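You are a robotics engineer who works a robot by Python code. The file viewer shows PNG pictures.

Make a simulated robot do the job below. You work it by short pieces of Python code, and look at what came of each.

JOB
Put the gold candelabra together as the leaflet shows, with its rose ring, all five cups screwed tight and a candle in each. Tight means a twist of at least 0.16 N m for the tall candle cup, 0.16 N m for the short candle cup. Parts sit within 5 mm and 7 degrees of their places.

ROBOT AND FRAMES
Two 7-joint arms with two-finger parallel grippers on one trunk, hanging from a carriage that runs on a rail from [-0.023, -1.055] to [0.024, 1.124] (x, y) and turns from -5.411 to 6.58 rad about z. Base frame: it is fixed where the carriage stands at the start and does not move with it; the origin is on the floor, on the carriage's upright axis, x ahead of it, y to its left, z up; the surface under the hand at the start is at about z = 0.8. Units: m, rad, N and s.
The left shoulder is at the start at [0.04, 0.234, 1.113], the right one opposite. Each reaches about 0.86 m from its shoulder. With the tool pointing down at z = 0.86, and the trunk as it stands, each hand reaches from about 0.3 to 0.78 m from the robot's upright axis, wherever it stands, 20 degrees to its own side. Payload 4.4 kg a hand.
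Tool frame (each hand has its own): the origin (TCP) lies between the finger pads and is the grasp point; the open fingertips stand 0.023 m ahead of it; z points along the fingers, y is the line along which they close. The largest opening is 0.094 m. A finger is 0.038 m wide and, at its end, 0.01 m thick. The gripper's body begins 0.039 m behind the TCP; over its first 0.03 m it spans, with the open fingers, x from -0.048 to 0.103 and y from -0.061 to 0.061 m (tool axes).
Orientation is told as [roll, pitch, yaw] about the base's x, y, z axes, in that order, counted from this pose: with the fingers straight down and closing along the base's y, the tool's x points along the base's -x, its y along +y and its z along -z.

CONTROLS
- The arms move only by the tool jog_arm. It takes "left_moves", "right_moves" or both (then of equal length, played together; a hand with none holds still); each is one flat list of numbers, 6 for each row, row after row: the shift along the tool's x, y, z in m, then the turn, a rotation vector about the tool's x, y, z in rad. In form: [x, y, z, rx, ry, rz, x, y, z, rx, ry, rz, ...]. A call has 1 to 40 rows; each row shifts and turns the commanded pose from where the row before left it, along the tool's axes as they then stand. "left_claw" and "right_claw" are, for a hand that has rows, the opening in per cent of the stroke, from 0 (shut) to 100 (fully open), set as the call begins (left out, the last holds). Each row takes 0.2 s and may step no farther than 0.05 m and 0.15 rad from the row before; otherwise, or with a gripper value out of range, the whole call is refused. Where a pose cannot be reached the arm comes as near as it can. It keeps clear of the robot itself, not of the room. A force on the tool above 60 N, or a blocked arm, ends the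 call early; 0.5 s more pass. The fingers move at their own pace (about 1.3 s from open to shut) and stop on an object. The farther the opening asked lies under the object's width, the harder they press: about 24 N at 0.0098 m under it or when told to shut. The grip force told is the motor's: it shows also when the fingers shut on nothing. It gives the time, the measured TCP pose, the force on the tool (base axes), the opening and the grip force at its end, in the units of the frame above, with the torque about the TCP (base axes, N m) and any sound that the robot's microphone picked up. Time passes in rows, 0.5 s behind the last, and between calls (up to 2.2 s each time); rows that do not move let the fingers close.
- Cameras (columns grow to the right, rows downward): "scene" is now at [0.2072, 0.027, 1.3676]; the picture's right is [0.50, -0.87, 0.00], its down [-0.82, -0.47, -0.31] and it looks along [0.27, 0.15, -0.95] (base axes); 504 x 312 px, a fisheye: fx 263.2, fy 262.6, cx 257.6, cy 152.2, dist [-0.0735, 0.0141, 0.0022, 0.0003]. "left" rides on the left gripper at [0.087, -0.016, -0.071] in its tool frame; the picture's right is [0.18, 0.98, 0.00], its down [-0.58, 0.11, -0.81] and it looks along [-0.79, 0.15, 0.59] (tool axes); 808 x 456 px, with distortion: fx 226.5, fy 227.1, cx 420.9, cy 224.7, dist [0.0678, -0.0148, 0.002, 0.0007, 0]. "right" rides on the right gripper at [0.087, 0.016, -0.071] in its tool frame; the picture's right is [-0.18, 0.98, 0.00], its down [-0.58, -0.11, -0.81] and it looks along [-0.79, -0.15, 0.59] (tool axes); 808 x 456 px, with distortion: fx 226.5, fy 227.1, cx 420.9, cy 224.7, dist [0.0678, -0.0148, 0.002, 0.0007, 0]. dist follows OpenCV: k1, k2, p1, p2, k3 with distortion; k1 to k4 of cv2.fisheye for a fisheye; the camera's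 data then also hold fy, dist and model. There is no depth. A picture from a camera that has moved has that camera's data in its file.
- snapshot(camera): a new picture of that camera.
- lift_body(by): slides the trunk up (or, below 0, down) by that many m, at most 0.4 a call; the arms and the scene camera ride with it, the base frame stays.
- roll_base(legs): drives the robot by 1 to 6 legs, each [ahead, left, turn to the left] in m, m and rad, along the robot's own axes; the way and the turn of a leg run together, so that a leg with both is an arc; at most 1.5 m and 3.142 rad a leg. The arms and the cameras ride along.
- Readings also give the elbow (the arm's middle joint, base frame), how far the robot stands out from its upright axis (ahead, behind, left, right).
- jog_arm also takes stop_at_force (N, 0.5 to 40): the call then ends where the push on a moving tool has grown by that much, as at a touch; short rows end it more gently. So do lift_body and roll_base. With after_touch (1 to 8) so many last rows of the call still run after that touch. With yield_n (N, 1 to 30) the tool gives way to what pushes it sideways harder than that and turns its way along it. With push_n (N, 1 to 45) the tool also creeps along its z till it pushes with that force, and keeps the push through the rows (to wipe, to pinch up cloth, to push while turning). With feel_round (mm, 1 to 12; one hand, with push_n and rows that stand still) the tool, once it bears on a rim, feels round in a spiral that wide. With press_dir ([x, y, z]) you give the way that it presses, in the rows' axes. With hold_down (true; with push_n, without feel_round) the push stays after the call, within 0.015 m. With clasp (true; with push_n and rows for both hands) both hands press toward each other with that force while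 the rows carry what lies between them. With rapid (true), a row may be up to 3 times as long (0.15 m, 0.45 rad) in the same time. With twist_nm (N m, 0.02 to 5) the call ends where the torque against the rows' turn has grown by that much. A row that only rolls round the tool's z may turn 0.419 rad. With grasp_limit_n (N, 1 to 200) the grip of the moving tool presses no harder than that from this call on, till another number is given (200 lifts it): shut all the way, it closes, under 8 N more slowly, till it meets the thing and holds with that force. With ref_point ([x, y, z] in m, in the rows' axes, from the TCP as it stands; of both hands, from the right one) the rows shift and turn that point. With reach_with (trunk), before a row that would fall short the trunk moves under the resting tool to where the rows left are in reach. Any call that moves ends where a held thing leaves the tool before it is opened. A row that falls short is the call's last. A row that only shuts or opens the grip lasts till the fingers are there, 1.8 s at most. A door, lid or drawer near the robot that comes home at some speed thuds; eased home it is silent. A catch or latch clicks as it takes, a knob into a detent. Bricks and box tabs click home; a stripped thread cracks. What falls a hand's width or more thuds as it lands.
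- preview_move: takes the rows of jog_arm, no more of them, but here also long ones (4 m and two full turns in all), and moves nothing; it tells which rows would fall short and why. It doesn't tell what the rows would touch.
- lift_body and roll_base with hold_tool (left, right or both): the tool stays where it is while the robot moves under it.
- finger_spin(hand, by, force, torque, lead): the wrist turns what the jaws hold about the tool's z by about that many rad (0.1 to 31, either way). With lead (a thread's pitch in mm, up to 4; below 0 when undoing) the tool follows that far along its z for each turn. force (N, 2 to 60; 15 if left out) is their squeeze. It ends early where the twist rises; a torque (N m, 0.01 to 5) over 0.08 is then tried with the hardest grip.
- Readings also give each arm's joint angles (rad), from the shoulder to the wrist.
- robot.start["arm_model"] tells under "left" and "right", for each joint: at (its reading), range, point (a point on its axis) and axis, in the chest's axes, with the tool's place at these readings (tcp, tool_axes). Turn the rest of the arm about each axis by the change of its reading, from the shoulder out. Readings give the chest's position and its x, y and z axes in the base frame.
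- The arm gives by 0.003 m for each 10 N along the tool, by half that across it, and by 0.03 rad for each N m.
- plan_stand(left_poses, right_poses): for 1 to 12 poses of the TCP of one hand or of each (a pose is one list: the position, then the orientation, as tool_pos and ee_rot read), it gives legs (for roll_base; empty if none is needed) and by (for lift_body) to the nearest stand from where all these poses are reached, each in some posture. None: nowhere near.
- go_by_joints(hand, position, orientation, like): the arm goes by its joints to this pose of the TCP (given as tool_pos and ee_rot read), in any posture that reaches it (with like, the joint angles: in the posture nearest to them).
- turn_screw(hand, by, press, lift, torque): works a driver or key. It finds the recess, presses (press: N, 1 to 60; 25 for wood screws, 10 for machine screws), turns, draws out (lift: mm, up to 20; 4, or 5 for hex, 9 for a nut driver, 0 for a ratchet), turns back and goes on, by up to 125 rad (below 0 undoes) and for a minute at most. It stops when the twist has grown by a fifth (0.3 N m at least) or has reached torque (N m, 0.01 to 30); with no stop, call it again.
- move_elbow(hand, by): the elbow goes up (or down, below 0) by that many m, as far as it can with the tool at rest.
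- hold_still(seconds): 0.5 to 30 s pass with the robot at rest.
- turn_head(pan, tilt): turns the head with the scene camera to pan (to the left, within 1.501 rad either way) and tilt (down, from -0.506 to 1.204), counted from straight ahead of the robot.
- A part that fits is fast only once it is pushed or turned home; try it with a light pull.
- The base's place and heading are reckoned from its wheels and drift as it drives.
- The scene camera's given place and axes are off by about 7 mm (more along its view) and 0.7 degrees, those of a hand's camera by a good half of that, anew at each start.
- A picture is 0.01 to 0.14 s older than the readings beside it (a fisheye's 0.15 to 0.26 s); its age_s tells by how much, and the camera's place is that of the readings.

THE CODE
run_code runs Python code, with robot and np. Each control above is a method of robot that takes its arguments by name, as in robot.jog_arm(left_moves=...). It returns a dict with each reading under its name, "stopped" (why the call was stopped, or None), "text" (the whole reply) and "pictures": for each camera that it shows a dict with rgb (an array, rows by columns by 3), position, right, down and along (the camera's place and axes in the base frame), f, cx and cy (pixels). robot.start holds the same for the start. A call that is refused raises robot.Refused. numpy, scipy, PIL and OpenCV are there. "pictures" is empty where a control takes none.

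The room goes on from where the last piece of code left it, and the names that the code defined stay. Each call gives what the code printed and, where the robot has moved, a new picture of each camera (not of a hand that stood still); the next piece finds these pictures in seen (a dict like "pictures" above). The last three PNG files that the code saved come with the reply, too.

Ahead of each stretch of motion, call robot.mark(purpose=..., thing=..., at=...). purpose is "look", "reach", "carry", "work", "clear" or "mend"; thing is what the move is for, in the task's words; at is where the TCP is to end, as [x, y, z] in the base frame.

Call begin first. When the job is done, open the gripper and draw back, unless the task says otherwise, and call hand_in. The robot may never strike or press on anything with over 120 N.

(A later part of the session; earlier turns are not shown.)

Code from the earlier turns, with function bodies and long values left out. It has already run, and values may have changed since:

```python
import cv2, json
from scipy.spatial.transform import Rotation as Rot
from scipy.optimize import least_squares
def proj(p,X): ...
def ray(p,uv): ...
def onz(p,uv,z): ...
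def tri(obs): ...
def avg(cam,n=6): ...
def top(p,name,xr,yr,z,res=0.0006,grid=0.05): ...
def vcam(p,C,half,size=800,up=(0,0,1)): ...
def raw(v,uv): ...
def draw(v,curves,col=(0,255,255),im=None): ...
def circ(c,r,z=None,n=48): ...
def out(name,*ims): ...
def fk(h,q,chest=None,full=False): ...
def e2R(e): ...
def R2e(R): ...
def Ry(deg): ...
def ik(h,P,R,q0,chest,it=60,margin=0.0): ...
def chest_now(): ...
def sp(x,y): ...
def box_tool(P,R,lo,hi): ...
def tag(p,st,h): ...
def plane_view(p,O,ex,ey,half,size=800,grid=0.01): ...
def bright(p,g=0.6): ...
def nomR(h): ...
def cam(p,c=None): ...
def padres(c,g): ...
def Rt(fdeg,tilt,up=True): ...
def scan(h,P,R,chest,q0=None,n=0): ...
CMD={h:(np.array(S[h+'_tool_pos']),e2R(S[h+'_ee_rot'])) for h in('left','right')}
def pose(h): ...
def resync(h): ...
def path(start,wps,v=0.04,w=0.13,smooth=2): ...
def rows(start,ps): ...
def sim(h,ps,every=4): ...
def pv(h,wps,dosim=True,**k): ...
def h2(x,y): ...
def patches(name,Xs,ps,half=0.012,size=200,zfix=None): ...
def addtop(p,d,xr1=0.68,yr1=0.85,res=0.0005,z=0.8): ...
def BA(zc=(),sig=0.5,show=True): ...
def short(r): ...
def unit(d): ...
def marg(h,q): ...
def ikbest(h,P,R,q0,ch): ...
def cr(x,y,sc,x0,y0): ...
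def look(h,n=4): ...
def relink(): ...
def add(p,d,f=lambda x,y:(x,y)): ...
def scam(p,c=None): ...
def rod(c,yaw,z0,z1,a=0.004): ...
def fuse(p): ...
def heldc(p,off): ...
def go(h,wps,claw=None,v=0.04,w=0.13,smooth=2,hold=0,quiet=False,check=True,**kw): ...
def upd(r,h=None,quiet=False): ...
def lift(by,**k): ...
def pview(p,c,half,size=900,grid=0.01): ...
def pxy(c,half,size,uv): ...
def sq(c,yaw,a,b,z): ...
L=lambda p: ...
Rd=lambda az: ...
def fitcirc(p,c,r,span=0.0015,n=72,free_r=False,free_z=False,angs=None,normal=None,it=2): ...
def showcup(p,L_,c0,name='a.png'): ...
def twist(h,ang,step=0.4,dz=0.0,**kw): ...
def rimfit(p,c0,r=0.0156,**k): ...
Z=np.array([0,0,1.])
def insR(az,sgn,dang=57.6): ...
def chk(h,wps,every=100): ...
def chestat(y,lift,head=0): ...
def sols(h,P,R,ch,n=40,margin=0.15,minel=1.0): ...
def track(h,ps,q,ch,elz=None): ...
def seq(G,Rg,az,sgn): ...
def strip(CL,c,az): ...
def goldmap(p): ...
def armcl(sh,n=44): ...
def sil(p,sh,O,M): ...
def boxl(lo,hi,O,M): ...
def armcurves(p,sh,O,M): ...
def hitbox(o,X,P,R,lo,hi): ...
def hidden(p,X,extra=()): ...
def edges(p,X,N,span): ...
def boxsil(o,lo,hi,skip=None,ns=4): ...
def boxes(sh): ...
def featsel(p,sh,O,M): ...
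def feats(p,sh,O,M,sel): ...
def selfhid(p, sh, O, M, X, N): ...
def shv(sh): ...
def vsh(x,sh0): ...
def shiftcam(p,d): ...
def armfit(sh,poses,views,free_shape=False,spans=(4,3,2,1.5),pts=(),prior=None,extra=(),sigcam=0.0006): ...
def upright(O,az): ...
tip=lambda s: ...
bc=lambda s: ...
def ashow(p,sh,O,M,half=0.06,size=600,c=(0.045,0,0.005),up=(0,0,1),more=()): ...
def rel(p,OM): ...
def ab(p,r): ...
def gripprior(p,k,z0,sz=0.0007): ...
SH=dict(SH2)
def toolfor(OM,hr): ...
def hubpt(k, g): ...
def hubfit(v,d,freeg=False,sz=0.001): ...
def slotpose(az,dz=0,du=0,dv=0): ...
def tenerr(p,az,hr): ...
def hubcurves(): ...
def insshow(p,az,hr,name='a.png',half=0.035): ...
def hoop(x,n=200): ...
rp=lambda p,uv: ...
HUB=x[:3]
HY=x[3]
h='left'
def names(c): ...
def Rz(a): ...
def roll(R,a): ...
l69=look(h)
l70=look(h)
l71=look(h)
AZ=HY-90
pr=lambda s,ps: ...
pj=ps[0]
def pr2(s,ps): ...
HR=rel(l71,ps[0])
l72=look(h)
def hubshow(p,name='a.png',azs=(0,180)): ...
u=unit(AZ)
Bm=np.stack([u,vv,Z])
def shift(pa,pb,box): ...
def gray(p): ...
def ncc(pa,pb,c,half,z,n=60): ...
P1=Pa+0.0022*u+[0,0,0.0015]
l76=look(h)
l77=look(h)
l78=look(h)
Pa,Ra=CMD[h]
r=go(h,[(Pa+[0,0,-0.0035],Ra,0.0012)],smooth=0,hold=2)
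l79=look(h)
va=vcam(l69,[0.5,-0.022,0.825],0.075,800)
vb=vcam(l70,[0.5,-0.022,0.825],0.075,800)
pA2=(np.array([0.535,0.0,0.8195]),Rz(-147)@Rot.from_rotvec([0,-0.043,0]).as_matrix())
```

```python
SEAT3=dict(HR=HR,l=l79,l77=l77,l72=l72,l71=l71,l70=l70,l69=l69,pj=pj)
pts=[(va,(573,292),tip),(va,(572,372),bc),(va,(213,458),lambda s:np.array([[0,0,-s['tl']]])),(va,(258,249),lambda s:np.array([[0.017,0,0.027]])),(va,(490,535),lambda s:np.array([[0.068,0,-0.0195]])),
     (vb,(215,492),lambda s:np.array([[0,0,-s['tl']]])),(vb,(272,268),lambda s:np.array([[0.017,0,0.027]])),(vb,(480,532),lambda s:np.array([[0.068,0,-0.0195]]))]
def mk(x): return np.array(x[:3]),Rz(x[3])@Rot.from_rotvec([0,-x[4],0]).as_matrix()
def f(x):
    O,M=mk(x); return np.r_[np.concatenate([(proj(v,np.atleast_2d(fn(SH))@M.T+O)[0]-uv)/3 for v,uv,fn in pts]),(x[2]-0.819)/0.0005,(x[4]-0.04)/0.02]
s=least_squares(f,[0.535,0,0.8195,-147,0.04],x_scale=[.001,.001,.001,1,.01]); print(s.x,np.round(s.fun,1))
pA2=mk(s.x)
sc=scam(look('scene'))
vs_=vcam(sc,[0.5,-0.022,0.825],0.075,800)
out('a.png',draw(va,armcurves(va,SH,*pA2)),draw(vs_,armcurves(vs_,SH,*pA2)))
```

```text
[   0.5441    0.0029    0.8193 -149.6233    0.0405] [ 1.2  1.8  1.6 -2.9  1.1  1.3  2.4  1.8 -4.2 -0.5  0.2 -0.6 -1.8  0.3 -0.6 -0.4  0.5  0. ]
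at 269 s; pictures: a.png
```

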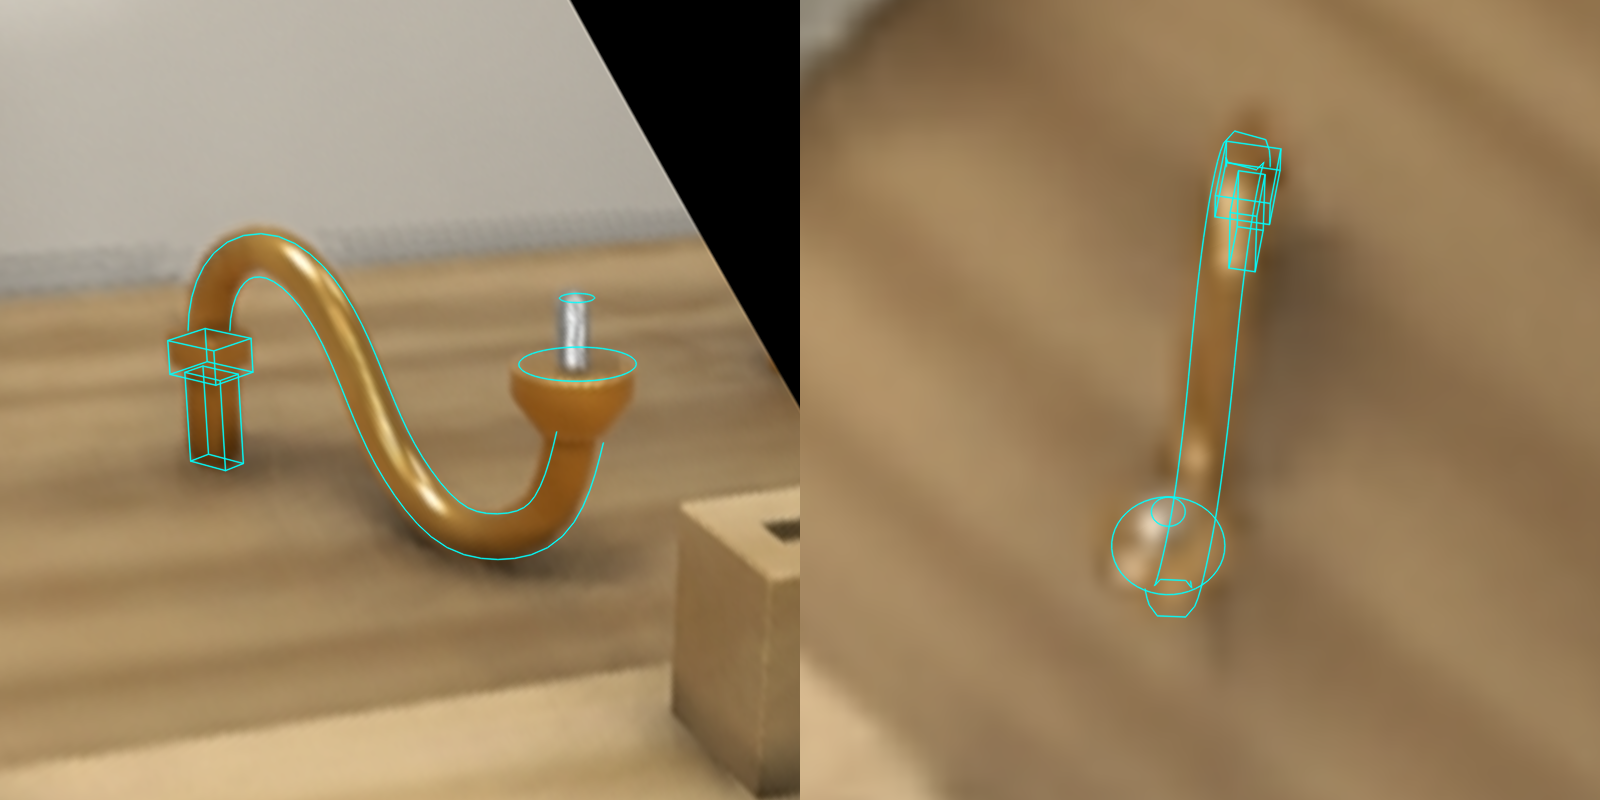

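```python
azA2=s.x[3]
G2=pA2[0]+pA2[1]@[0.055,0,0.006]; print(G2)
Pa,Ra=CMD[h]
W=[(Pa+[0,0,0.065],Ra,0.02),(np.array([0.38,0.13,1.02]),Rd(-135),0.04),(G2+[0,0,0.06],Rd(azA2),0.035)]
Pt,Rr=toolfor(slotpose(HY+90,0.042,0.018,-0.02),HR); Pf,_=toolfor(slotpose(HY+90,0),HR)
W2=[(G2,Rd(azA2)),(G2+[0,0,0.12],Rd(azA2)),(np.array([0.40,0.12,1.10]),Rd(180)),(np.array([0.25,0.33,1.12]),Rd(120)),(np.array([0.33,0.45,1.1]),Rd(70)),(Pt,Rr),(Pf,Rr)]
chk(h,W+W2,3)
```

```text
[ 0.4969 -0.0247  0.8275]
0 [0.3026 0.264  0.9845] [ 1.2   1.43 -1.49  1.75  1.42 -1.29  1.16] 0.0001 elbow [-0.01  0.26  1.24]
3 [0.3052 0.2596 1.035 ] [ 1.27  1.45 -1.44  1.79  1.46 -1.41  1.16] 0.0 elbow [-0.02  0.26  1.25]
6 [0.3549 0.1735 1.0279] [ 1.28  1.28 -1.44  1.86  1.44 -1.46  1.24] 0.0 elbow [0.04 0.26 1.23]
9 [0.4092 0.0914 0.9869] [ 1.25  1.05 -1.48  1.8   1.37 -1.43  1.27] 0.0 elbow [0.12 0.23 1.2 ]
12 [0.4605 0.0234 0.9287] [ 1.2   0.81 -1.52  1.64  1.3  -1.37  1.25] 0.0 elbow [0.19 0.19 1.16]
15 [ 0.4968 -0.0246  0.8559] [ 1.12  0.61 -1.56  1.4   1.24 -1.27  1.17] 0.0 elbow [0.23 0.13 1.12]
18 [ 0.4964 -0.024   0.9194] [ 1.2   0.66 -1.53  1.52  1.29 -1.37  1.2 ] 0.0 elbow [0.23 0.15 1.15]
21 [0.4591 0.0317 1.0069] [ 1.32  0.87 -1.49  1.72  1.39 -1.48  0.97] 0.0 elbow [0.18 0.2  1.2 ]
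24 [0.4097 0.1054 1.0834] [ 1.43  1.09 -1.44  1.83  1.51 -1.59  0.58] 0.0 elbow [0.11 0.24 1.24]
27 [0.356  0.1816 1.1059] [ 1.45  1.3  -1.42  1.85  1.55 -1.61  0.03] 0.0 elbow [0.04 0.26 1.26]
30 [0.3011 0.2584 1.1132] [ 1.45  1.47 -1.42  1.8   1.57 -1.61 -0.57] 0.0 elbow [-0.03  0.27  1.26]
33 [0.2575 0.3323 1.1185] [ 1.45  1.57 -1.41  1.66  1.57 -1.61 -1.19] 0.0 elbow [-0.06  0.26  1.27]
36 [0.2875 0.3863 1.1106] [ 1.45  1.45 -1.42  1.37  1.55 -1.61 -1.74] 0.0 elbow [-0.02  0.27  1.26]
39 [0.3232 0.4376 1.1009] [ 1.47  1.27 -1.42  1.    1.52 -1.6  -2.32] 0.0 elbow [0.05 0.26 1.26]
42 [0.3886 0.4113 1.0396] [ 1.38  1.08 -1.44  0.8   1.56 -1.51 -2.55] 0.0 elbow [0.12 0.24 1.23]
45 [0.3817 0.3939 0.9793] [ 1.26  1.09 -1.44  0.87  1.59 -1.4  -2.55] 0.0001 elbow [0.11 0.24 1.21]
every row is in reach
at 269 s; pictures: scene
```

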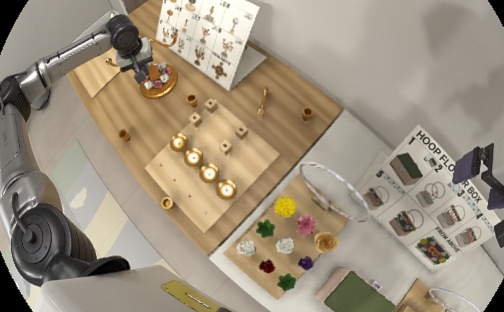

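```python
Pa,Ra=CMD[h]
robot.mark(purpose='clear',thing='candelabra arm',at=list(map(float,Pa+[0,0,0.065])))
go(h,[(Pa+[0,0,0.002],Ra,0.0007),(Pa+[0,0,0.062],Ra,0.02)],claw=36,smooth=0)
l80=look(h)
robot.mark(purpose='reach',thing='candelabra arm',at=list(map(float,G2)))
go(h,[(np.array([0.315,0.225,1.05]),Rd(-124),0.03),(np.array([0.39,0.11,1.0]),Rd(-137),0.04),(G2+[0,0,0.06],Rd(azA2),0.035)],claw=40,hold=1)
l81=look(h)
out('a.png',ashow(l81,SH,*pA2,size=900,up=-unit(azA2)))
v80=vcam(l80,HUB+0.04*u,0.1,1000); cs=hubcurves()
for a in (0,180,-90): cs=cs+armcurves(v80,SH,*slotpose(HY+a,0.001))
out('b.png',draw(v80,cs))
```

```text
t 272.0  chest z 1.2657
  left [0.3015, 0.2633, 1.04] [0.013, -0.05, 1.025] F [-0.3, -0.3, -0.2] T [0.01, -0.01, 0.0] w 0.0343 0.1 q [ 1.26  1.47 -1.41  1.8   1.46 -1.42  1.16]
  err [-1.1 -0.7 -1.4] [ 0.0041  0.0007 -0.001 ]
left pic 98 tool-cmd [-1.1 -0.7 -1.4] cam-cmd [-1.5 -1.  -0.6] fk-cmd [-1.6 -1.1  0.2]
t 275.2  chest z 1.2641
  left [0.4966, -0.0272, 0.8858] [0.006, 0.002, 0.531] F [0.2, -1.0, -0.8] T [0.01, 0.01, 0.0] w 0.0373 0.1 q [ 1.17  0.63 -1.56  1.47  1.26 -1.32  1.2 ]
  err [-0.3 -2.5 -1.7] [0.0042 0.0048 0.0008]
left pic 99 tool-cmd [-0.3 -2.5 -1.7] cam-cmd [ 0.  -2.4 -2.2] fk-cmd [-0.2 -2.  -1.1]
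at 275 s; pictures: scene, left, a.png, b.png
```

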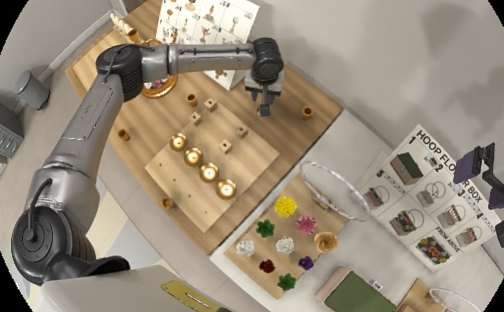

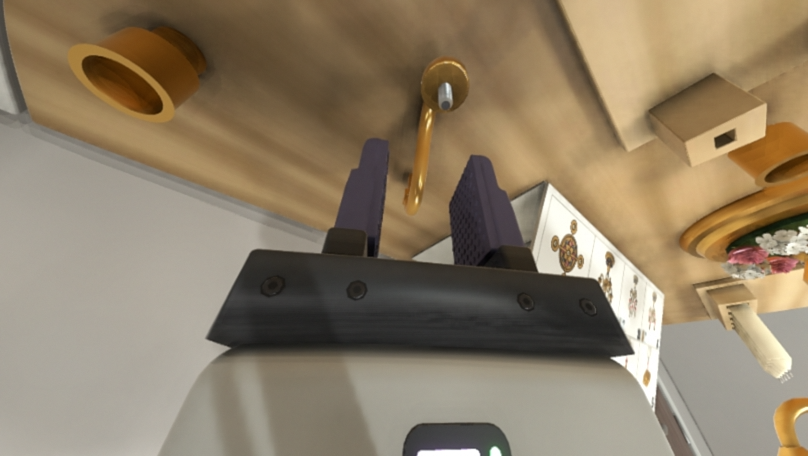

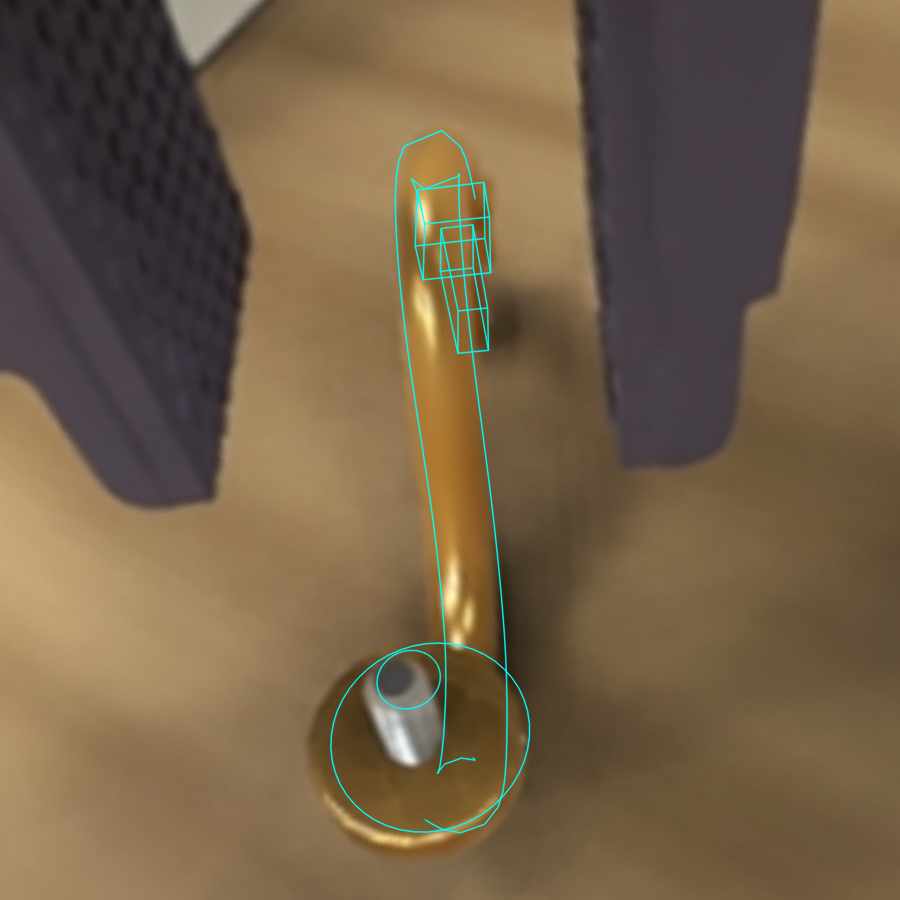

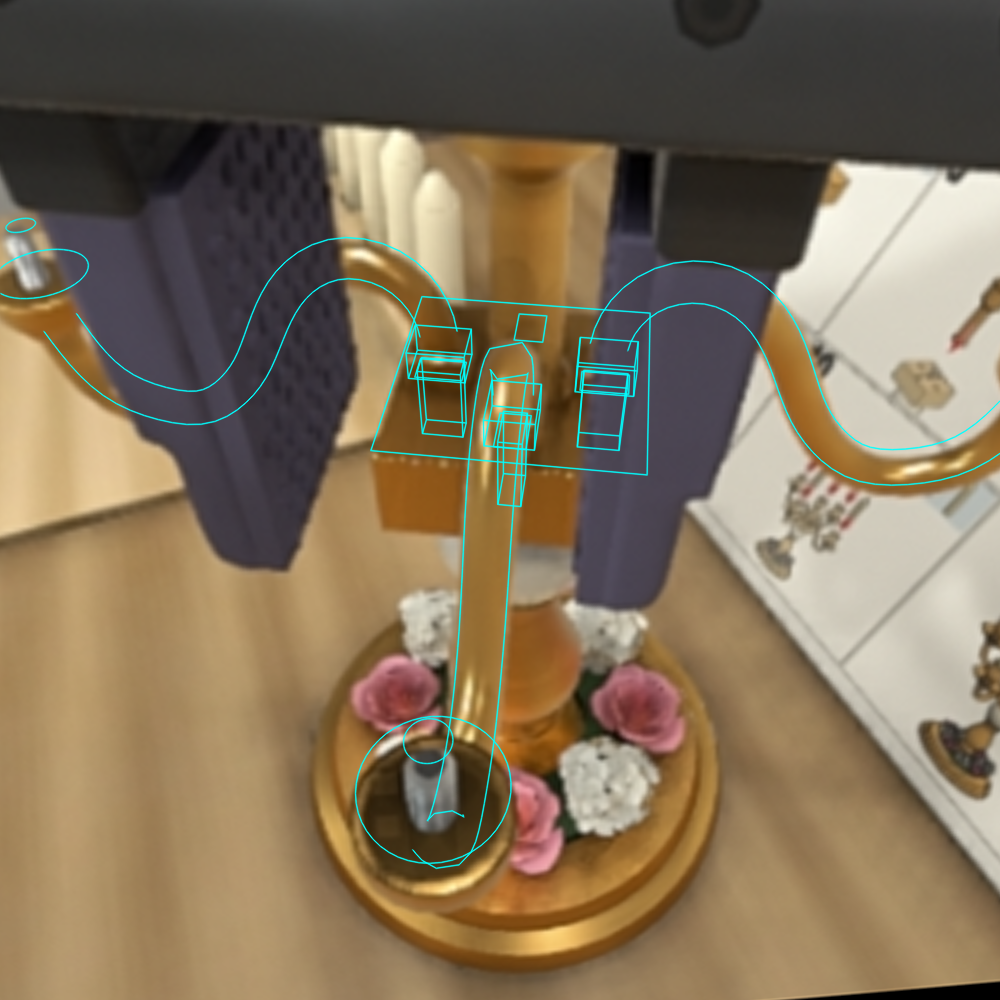

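```python
v81=vcam(l81,pA2[0]+pA2[1]@[0.045,0,0.005],0.06,900,up=-unit(azA2))
pr=lambda s,ps:[(ps[0][0][2]-0.8197)/0.0003,(ps[0][1][2,0]-0.043)/0.003,(ps[0][1][2,1])/0.01]
_,ps,dd=armfit(SH,[pA2],[(0,l81)],spans=(3,2.5,2,1.5),prior=pr,pts=[(0,tip,raw(v81,[(394,678)])[0])])
pA2n=ps[0]; azA2=np.degrees(np.arctan2(pA2n[1][1,0],pA2n[1][0,0])); print(pA2n[0],azA2)
G2=pA2n[0]+pA2n[1]@[0.056,0,0.005]
comp=CMD[h][0]-l81['P']; print(comp)
robot.mark(purpose='reach',thing='candelabra arm',at=list(map(float,G2)))
go(h,[(G2+comp*[1,1,0.7],Rd(azA2))],v=0.018,claw=30,hold=1)
l82=look(h)
print('arm in tool',np.round(1000*rel(l82,pA2n)[0],1),np.round(1000*l82['R'].T@(G2-l82['P']),1))
out('a.png',ashow(l81,SH,*pA2n,size=800,up=-unit(azA2)),ashow(l82,SH,*pA2n,size=800,up=-unit(azA2)))
```

```text
edges [68] rms 0.64 sd mm [[0.43, 0.38, 0.29]] deg [[0.18, 0.24, 0.11]]
[0.5443 0.0024 0.8197] -151.27941641214005
[0.0001 0.0025 0.002 ]
t 276.7  chest z 1.2641
  left [0.493, -0.0251, 0.8271] [0.004, 0.006, 0.504] F [-0.5, -0.3, 0.2] T [0.0, -0.02, -0.01] w 0.0282 0.0 q [ 1.08  0.58 -1.57  1.35  1.22 -1.23  1.12]
  err [-2.6 -3.1 -1.2] [0.0006 0.0072 0.0027]
left pic 100 tool-cmd [-2.6 -3.1 -1.2] cam-cmd [-0.9 -4.8 -2.4] fk-cmd [-1.  -3.1 -1.6]
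arm in tool [-58.    0.4   6.4] [-2.2  0.5 -0.5]
at 277 s; pictures: scene, left, a.png
```

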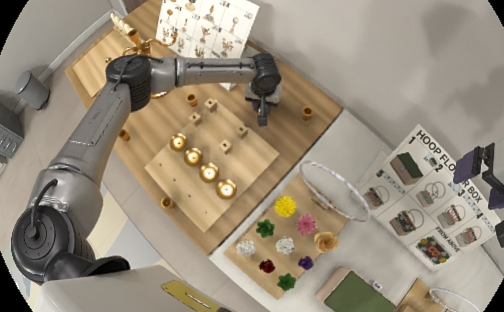

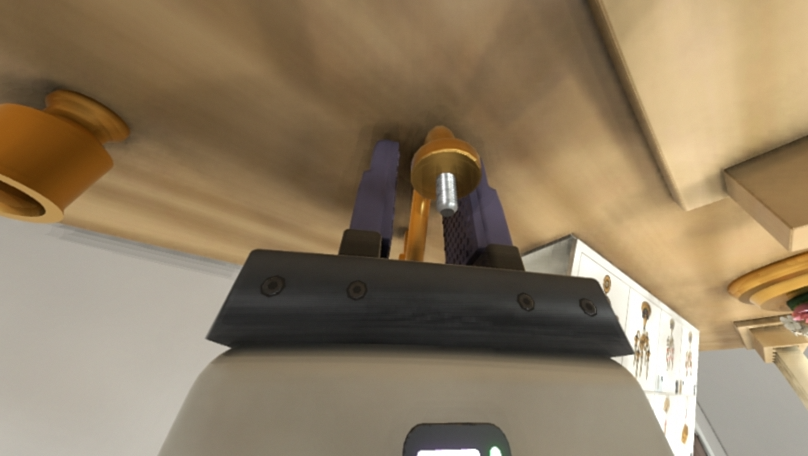

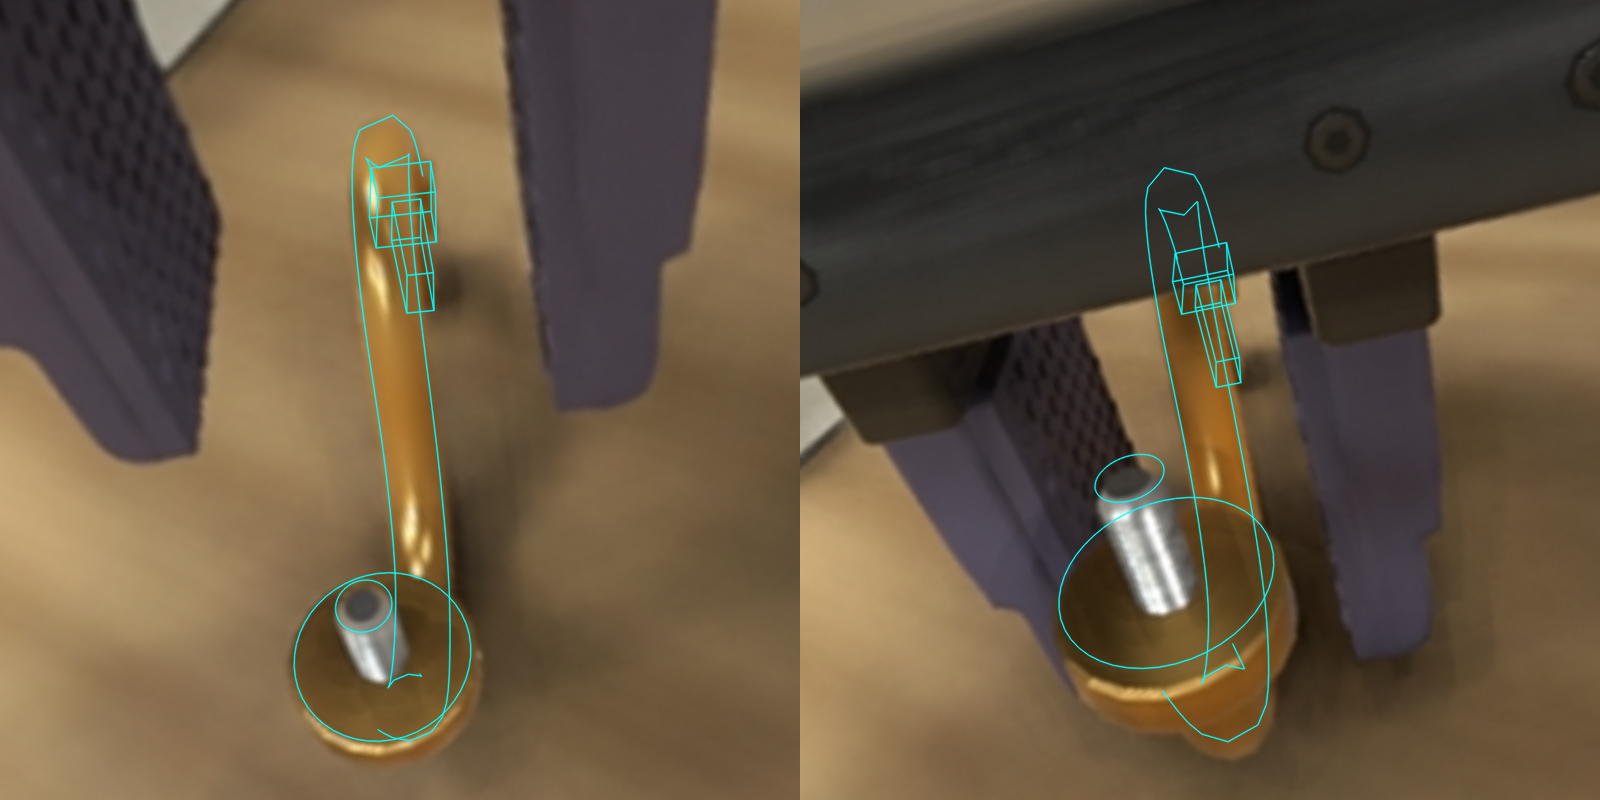

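```python
upd(robot.jog_arm(left_moves=[0]*6,left_claw=0),h)
l83=look(h)
v82=vcam(l82,pA2n[0]+pA2n[1]@[0.045,0,0.005],0.06,800,up=-unit(azA2))
pr=lambda s,ps:[(ps[0][0][2]-0.8199)/0.0005,(ps[0][1][2,0]-0.0407)/0.004,(ps[0][1][2,1])/0.01]
_,ps,dd=armfit(SH,[pA2n],[(0,l81),(0,l82)],spans=(3,2.5,2,1.5),prior=pr,pts=[(0,tip,raw(v81,[(394,678)])[0]),(1,tip,raw(v82,[(327,484)])[0])])
pj4=ps[0]; print(pj4,dd*1000)
HRa=(l82['R'].T@(pj4[0]-l82['P']-dd[1]),l82['R'].T@pj4[1]); print(HRa[0]*1000,HRa[1])
print('shift pre/post',shift(l82,l83,(432,165,462,214)),'vs arm3',shift(l72,l83,(432,165,462,214)), 'arm3 pre/post',shift(l70,l72,(436,165,466,214)))
AZ=HY+90
Pa,Ra=CMD[h]
HR=(np.array([HRa[0][0],0,HRa[0][2]]),SEAT3['HR'][1])
Pt,Rr=toolfor(slotpose(AZ,0.042,0.02,-0.02),HR)
W=[(Pa+[0,0,0.03],Ra,0.015),(Pa+[-0.02,0.02,0.16],Ra,0.035),(np.array([0.43,0.13,1.09]),Rd(165),0.04),(np.array([0.425,0.30,1.11]),Rd(100),0.04),(Pt+[0.003,0.0,0.07],Rr,0.03),(Pt,Rr,0.02)]
print(Pt); chk(h,W,3)
```

```text
t 277.7  chest z 1.2641
  left [0.4929, -0.025, 0.827] [0.005, 0.005, 0.497] F [-0.4, 0.6, -0.7] T [0.0, 0.01, -0.01] w 0.0091 24.0 q [ 1.08  0.58 -1.57  1.35  1.22 -1.23  1.11]
left pic 101 tool-cmd [-2.7 -3.  -1.3] cam-cmd [-0.9 -3.2 -2.2] fk-cmd [-1.5 -2.9 -2.2]
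edges [67, 40] rms 0.59 sd mm [[0.58, 0.38, 0.35]] deg [[0.14, 0.14, 0.08]]
(array([0.5434, 0.0018, 0.8201]), array([[-0.875 ,  0.4814,  0.052 ],
       [-0.4822, -0.8761, -0.004 ],
       [ 0.0437, -0.0286,  0.9986]])) [[-0.4843 -0.3005 -0.2759]
 [ 0.4903  0.3021  0.1474]]
[-56.2269   0.3333   6.185 ] [[ 0.9993  0.002  -0.0372]
 [ 0.0011 -0.9997 -0.0236]
 [-0.0372  0.0236 -0.999 ]]
shift pre/post [-0.41  1.4   0.98] vs arm3 [0.27 3.54 0.92] arm3 pre/post [-3.43  1.18  0.91]
[0.409  0.4013 1.0197]
0 [ 0.4956 -0.022   0.8322] [ 1.09  0.6  -1.56  1.36  1.22 -1.23  1.12] 0.0 elbow [0.23 0.13 1.11]
3 [ 0.4907 -0.0171  0.8906] [ 1.16  0.67 -1.54  1.5   1.26 -1.33  1.16] 0.0 elbow [0.22 0.15 1.14]
6 [0.4744 0.0036 0.9862] [ 1.29  0.79 -1.49  1.67  1.36 -1.47  1.14] 0.0 elbow [0.2  0.18 1.19]
9 [0.4521 0.0661 1.0408] [ 1.37  0.94 -1.46  1.73  1.45 -1.53  0.68] 0.0 elbow [0.16 0.22 1.22]
12 [0.4314 0.1314 1.0871] [ 1.44  1.07 -1.44  1.71  1.51 -1.6   0.15] 0.0 elbow [0.12 0.24 1.24]
15 [0.4283 0.1894 1.097 ] [ 1.46  1.11 -1.43  1.59  1.52 -1.61 -0.39] 0.0 elbow [0.11 0.24 1.25]
18 [0.4266 0.2467 1.1037] [ 1.48  1.13 -1.43  1.44  1.52 -1.62 -0.94] 0.0 elbow [0.1  0.25 1.25]
21 [0.4242 0.3036 1.1083] [ 1.5   1.13 -1.43  1.25  1.52 -1.63 -1.51] 0.0 elbow [0.1  0.25 1.25]
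24 [0.4176 0.3577 1.0985] [ 1.49  1.09 -1.44  1.02  1.53 -1.61 -2.08] 0.0 elbow [0.11 0.24 1.25]
27 [0.4116 0.4003 1.0777] [ 1.47  1.02 -1.45  0.76  1.54 -1.59 -2.58] 0.0 elbow [0.14 0.23 1.25]
30 [0.4092 0.4013 1.0249] [ 1.37  1.01 -1.45  0.73  1.57 -1.5  -2.61] 0.0 elbow [0.14 0.23 1.22]
31 [0.409  0.4013 1.0197] [ 1.36  1.   -1.45  0.72  1.57 -1.49 -2.61] 0.0 elbow [0.14 0.23 1.22]
every row is in reach
at 278 s; pictures: scene, left
```

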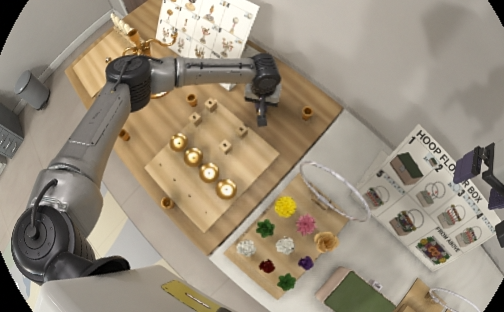

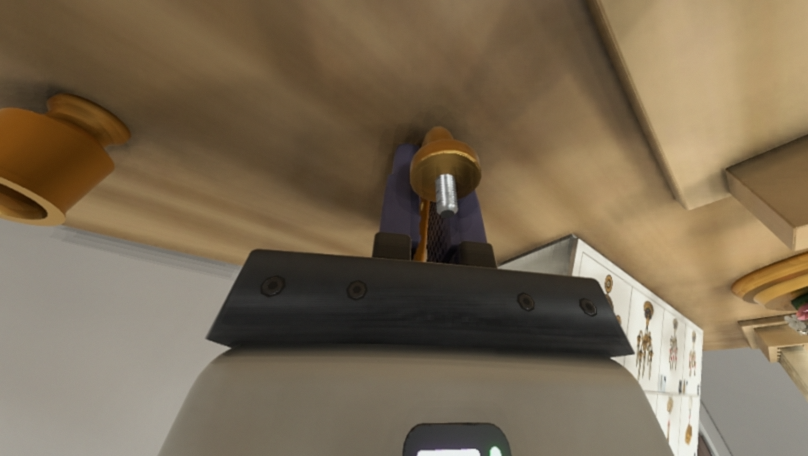

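```python
HR=(SEAT3['HR'][0]+[-0.0003,0,-0.0014],SEAT3['HR'][1])
Pt,Rr=toolfor(slotpose(AZ,0.042,0.018,-0.02),HR); Pf,_=toolfor(slotpose(AZ,0),HR)
W=[(Pa+[0,0,0.03],Ra,0.015),(Pa+[-0.02,0.02,0.16],Ra,0.035),(np.array([0.43,0.13,1.09]),Rd(165),0.04),(np.array([0.425,0.30,1.11]),Rd(100),0.04),(Pt+[0.004,0.003,0.07],Rr,0.03),(Pt+[0.001,0.002,0.001],Rr,0.02)]
robot.mark(purpose='carry',thing='candelabra arm',at=list(map(float,Pf)))
go(h,W,hold=1)
l84=look(h); tenerr(l84,AZ,HR); print(shift(l72,l84,(432,165,462,214)))
v84=hubshow(l84)
```

```text
t 284.7  chest z 1.2649
  left [0.4083, 0.4007, 1.0201] [0.01, -0.046, -2.115] F [0.0, -0.8, -1.2] T [0.0, 0.01, -0.05] w 0.0091 24.1 q [ 1.37  1.01 -1.46  0.74  1.57 -1.48 -2.6 ]
  err [-0.9 -0.5 -0.8] [ 0.0005  0.002  -0.0002]
left pic 102 tool-cmd [-0.9 -0.5 -0.8] cam-cmd [-1.5 -1.7 -1.3] fk-cmd [-1.3 -0.7 -0.1]
tenon tip vs slot (u,v,w) mm [ 18.6 -19.4  22.8] tilt deg [0.2 0.  0.1]
[1.52 5.15 0.72]
at 285 s; pictures: scene, left, a.png
```

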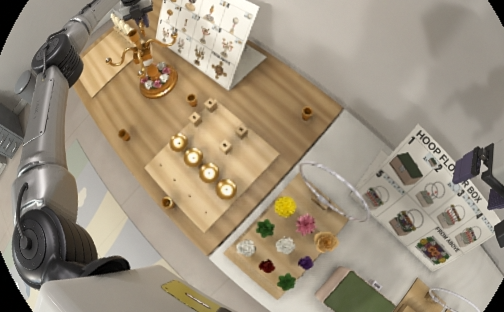

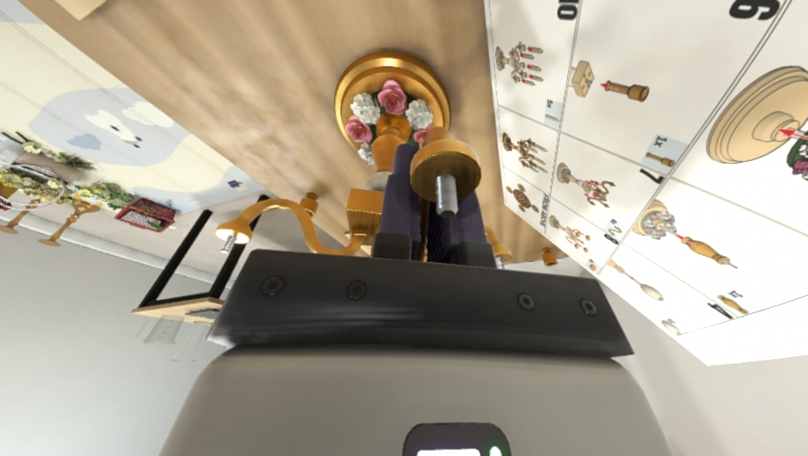

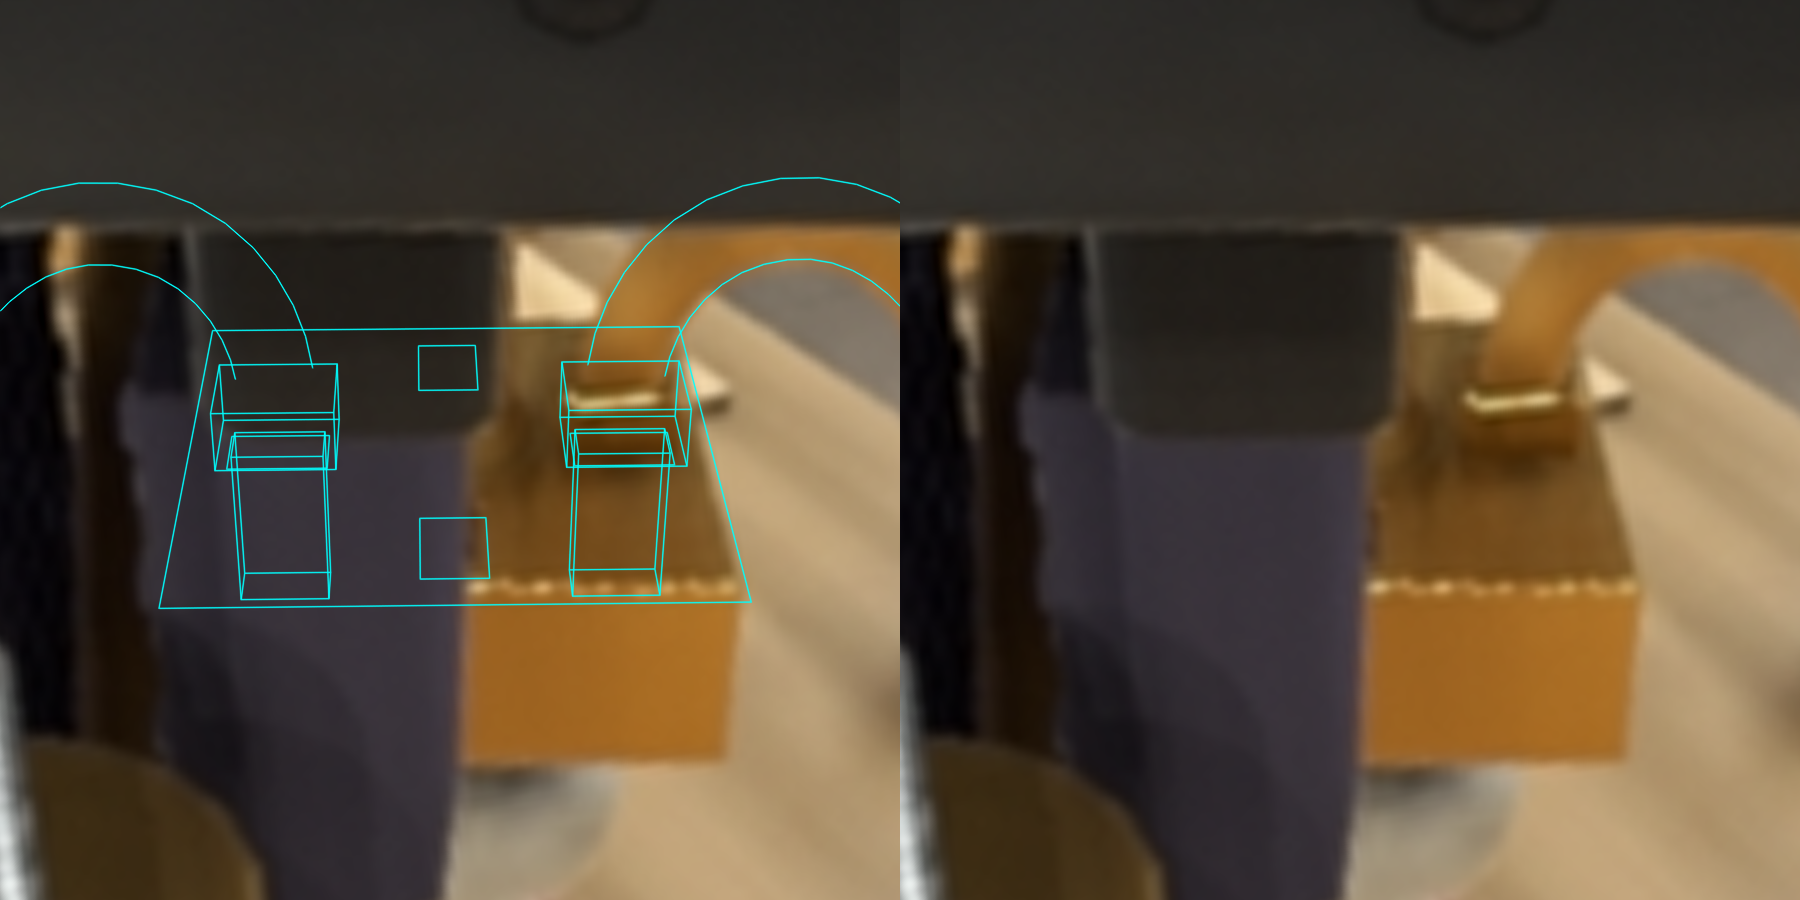

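```python
def crop(p,box,k=8): 
    x0,y0,x1,y1=box; return cv2.resize(bright(p['rgb'][y0:y1,x0:x1]) if False else p['rgb'][y0:y1,x0:x1],None,fx=k,fy=k,interpolation=cv2.INTER_CUBIC)
box=(405,118,485,222)
ims=[crop(p,box,6) for p in (l72,l77,l83,l84)]
for im in ims:
    for y in range(0,im.shape[0],60): cv2.line(im,(0,y),(20,y),(255,0,0),1)
out('a.png',*ims)
```

```text
at 285 s; pictures: a.png
```

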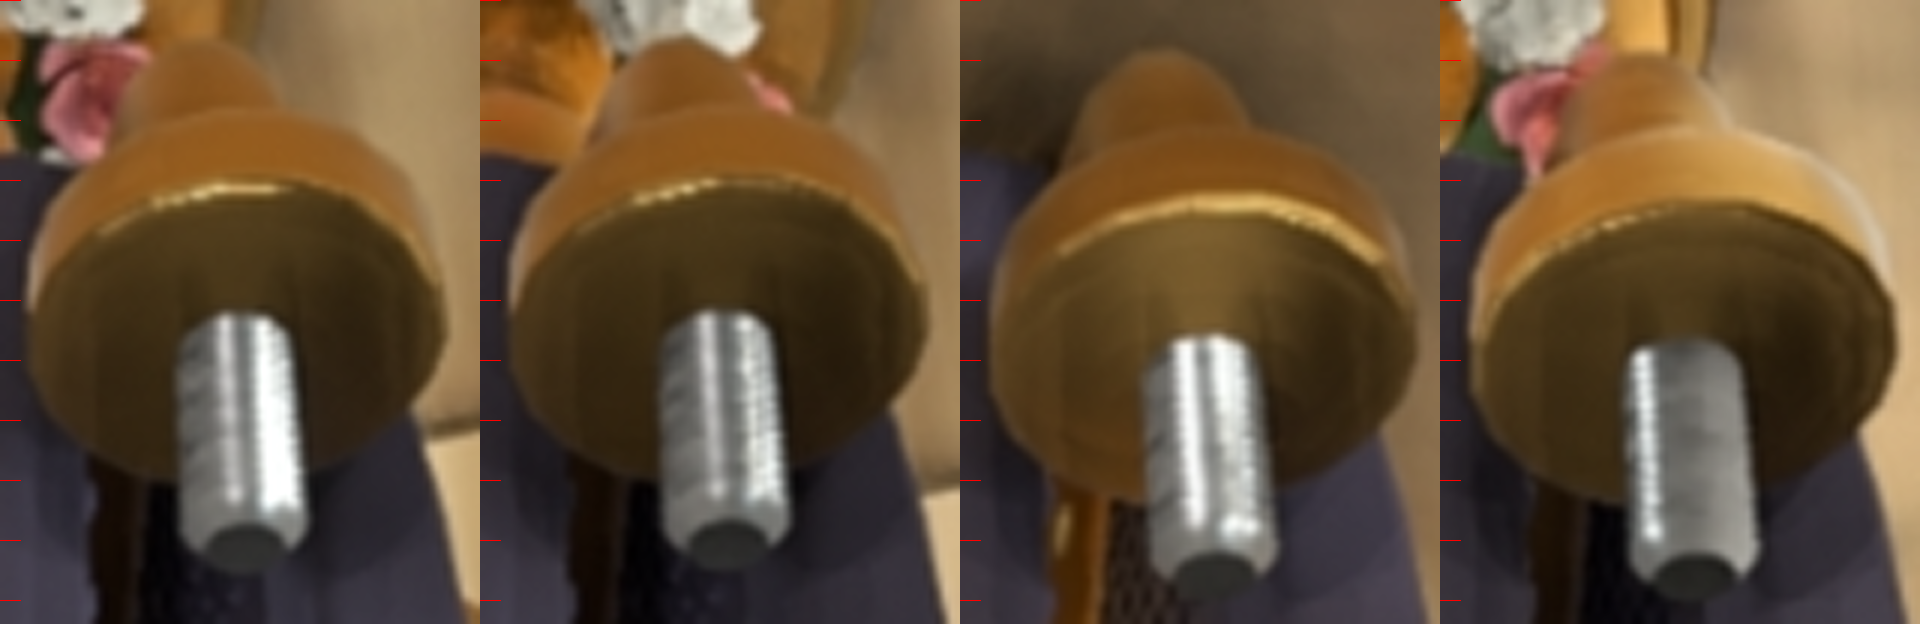

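```python
u=unit(AZ); vv=np.cross(Z,u); Bm=np.stack([u,vv,Z])
comp=CMD[h][0]-l84['P']; print(comp)
Pt,Rr=toolfor(slotpose(AZ,0.0237,0.0004,0.0006),HR)
Pt1,_=toolfor(slotpose(AZ,0.031,0.003,-0.001),HR)
Rc=(CMD[h][1]@l84['R'].T)@Rr
r=go(h,[(Pt1+comp,Rc,0.012),(Pt+comp,Rc,0.004)],hold=1)
print('F uvz',Bm@r['left_ft_force'],'T',Bm@r['left_torque'])
l85=look(h); tenerr(l85,AZ,HR)
v85=hubshow(l85)
AZ3=HY-90
def hubview(p): return vcam(p,HUB,0.05,900)
out('b.png',draw(hubview(l76),hubcurves()),draw(v85,hubcurves()))
```

```text
[0.0012 0.0011 0.001 ]
t 286.3  chest z 1.265
  left [0.3822, 0.3937, 1.0032] [0.01, -0.046, -2.115] F [-0.5, 0.4, -1.0] T [0.01, 0.0, 0.05] w 0.0091 24.6 q [ 1.31  1.11 -1.45  0.9   1.58 -1.44 -2.53]
  err [-0.5 -2.1  0.6] [0.0022 0.0051 0.001 ]
F uvz [ 0.0871  0.6344 -1.    ] T [ 0.0051 -0.0086  0.05  ]
left pic 103 tool-cmd [-0.5 -2.1  0.6] cam-cmd [-1.6 -2.6  0.9] fk-cmd [-1.4 -0.7  1.3]
tenon tip vs slot (u,v,w) mm [-0.6 -0.1  6.3] tilt deg [0.1 0.  0. ]
at 286 s; pictures: scene, left, a.png, b.png
```

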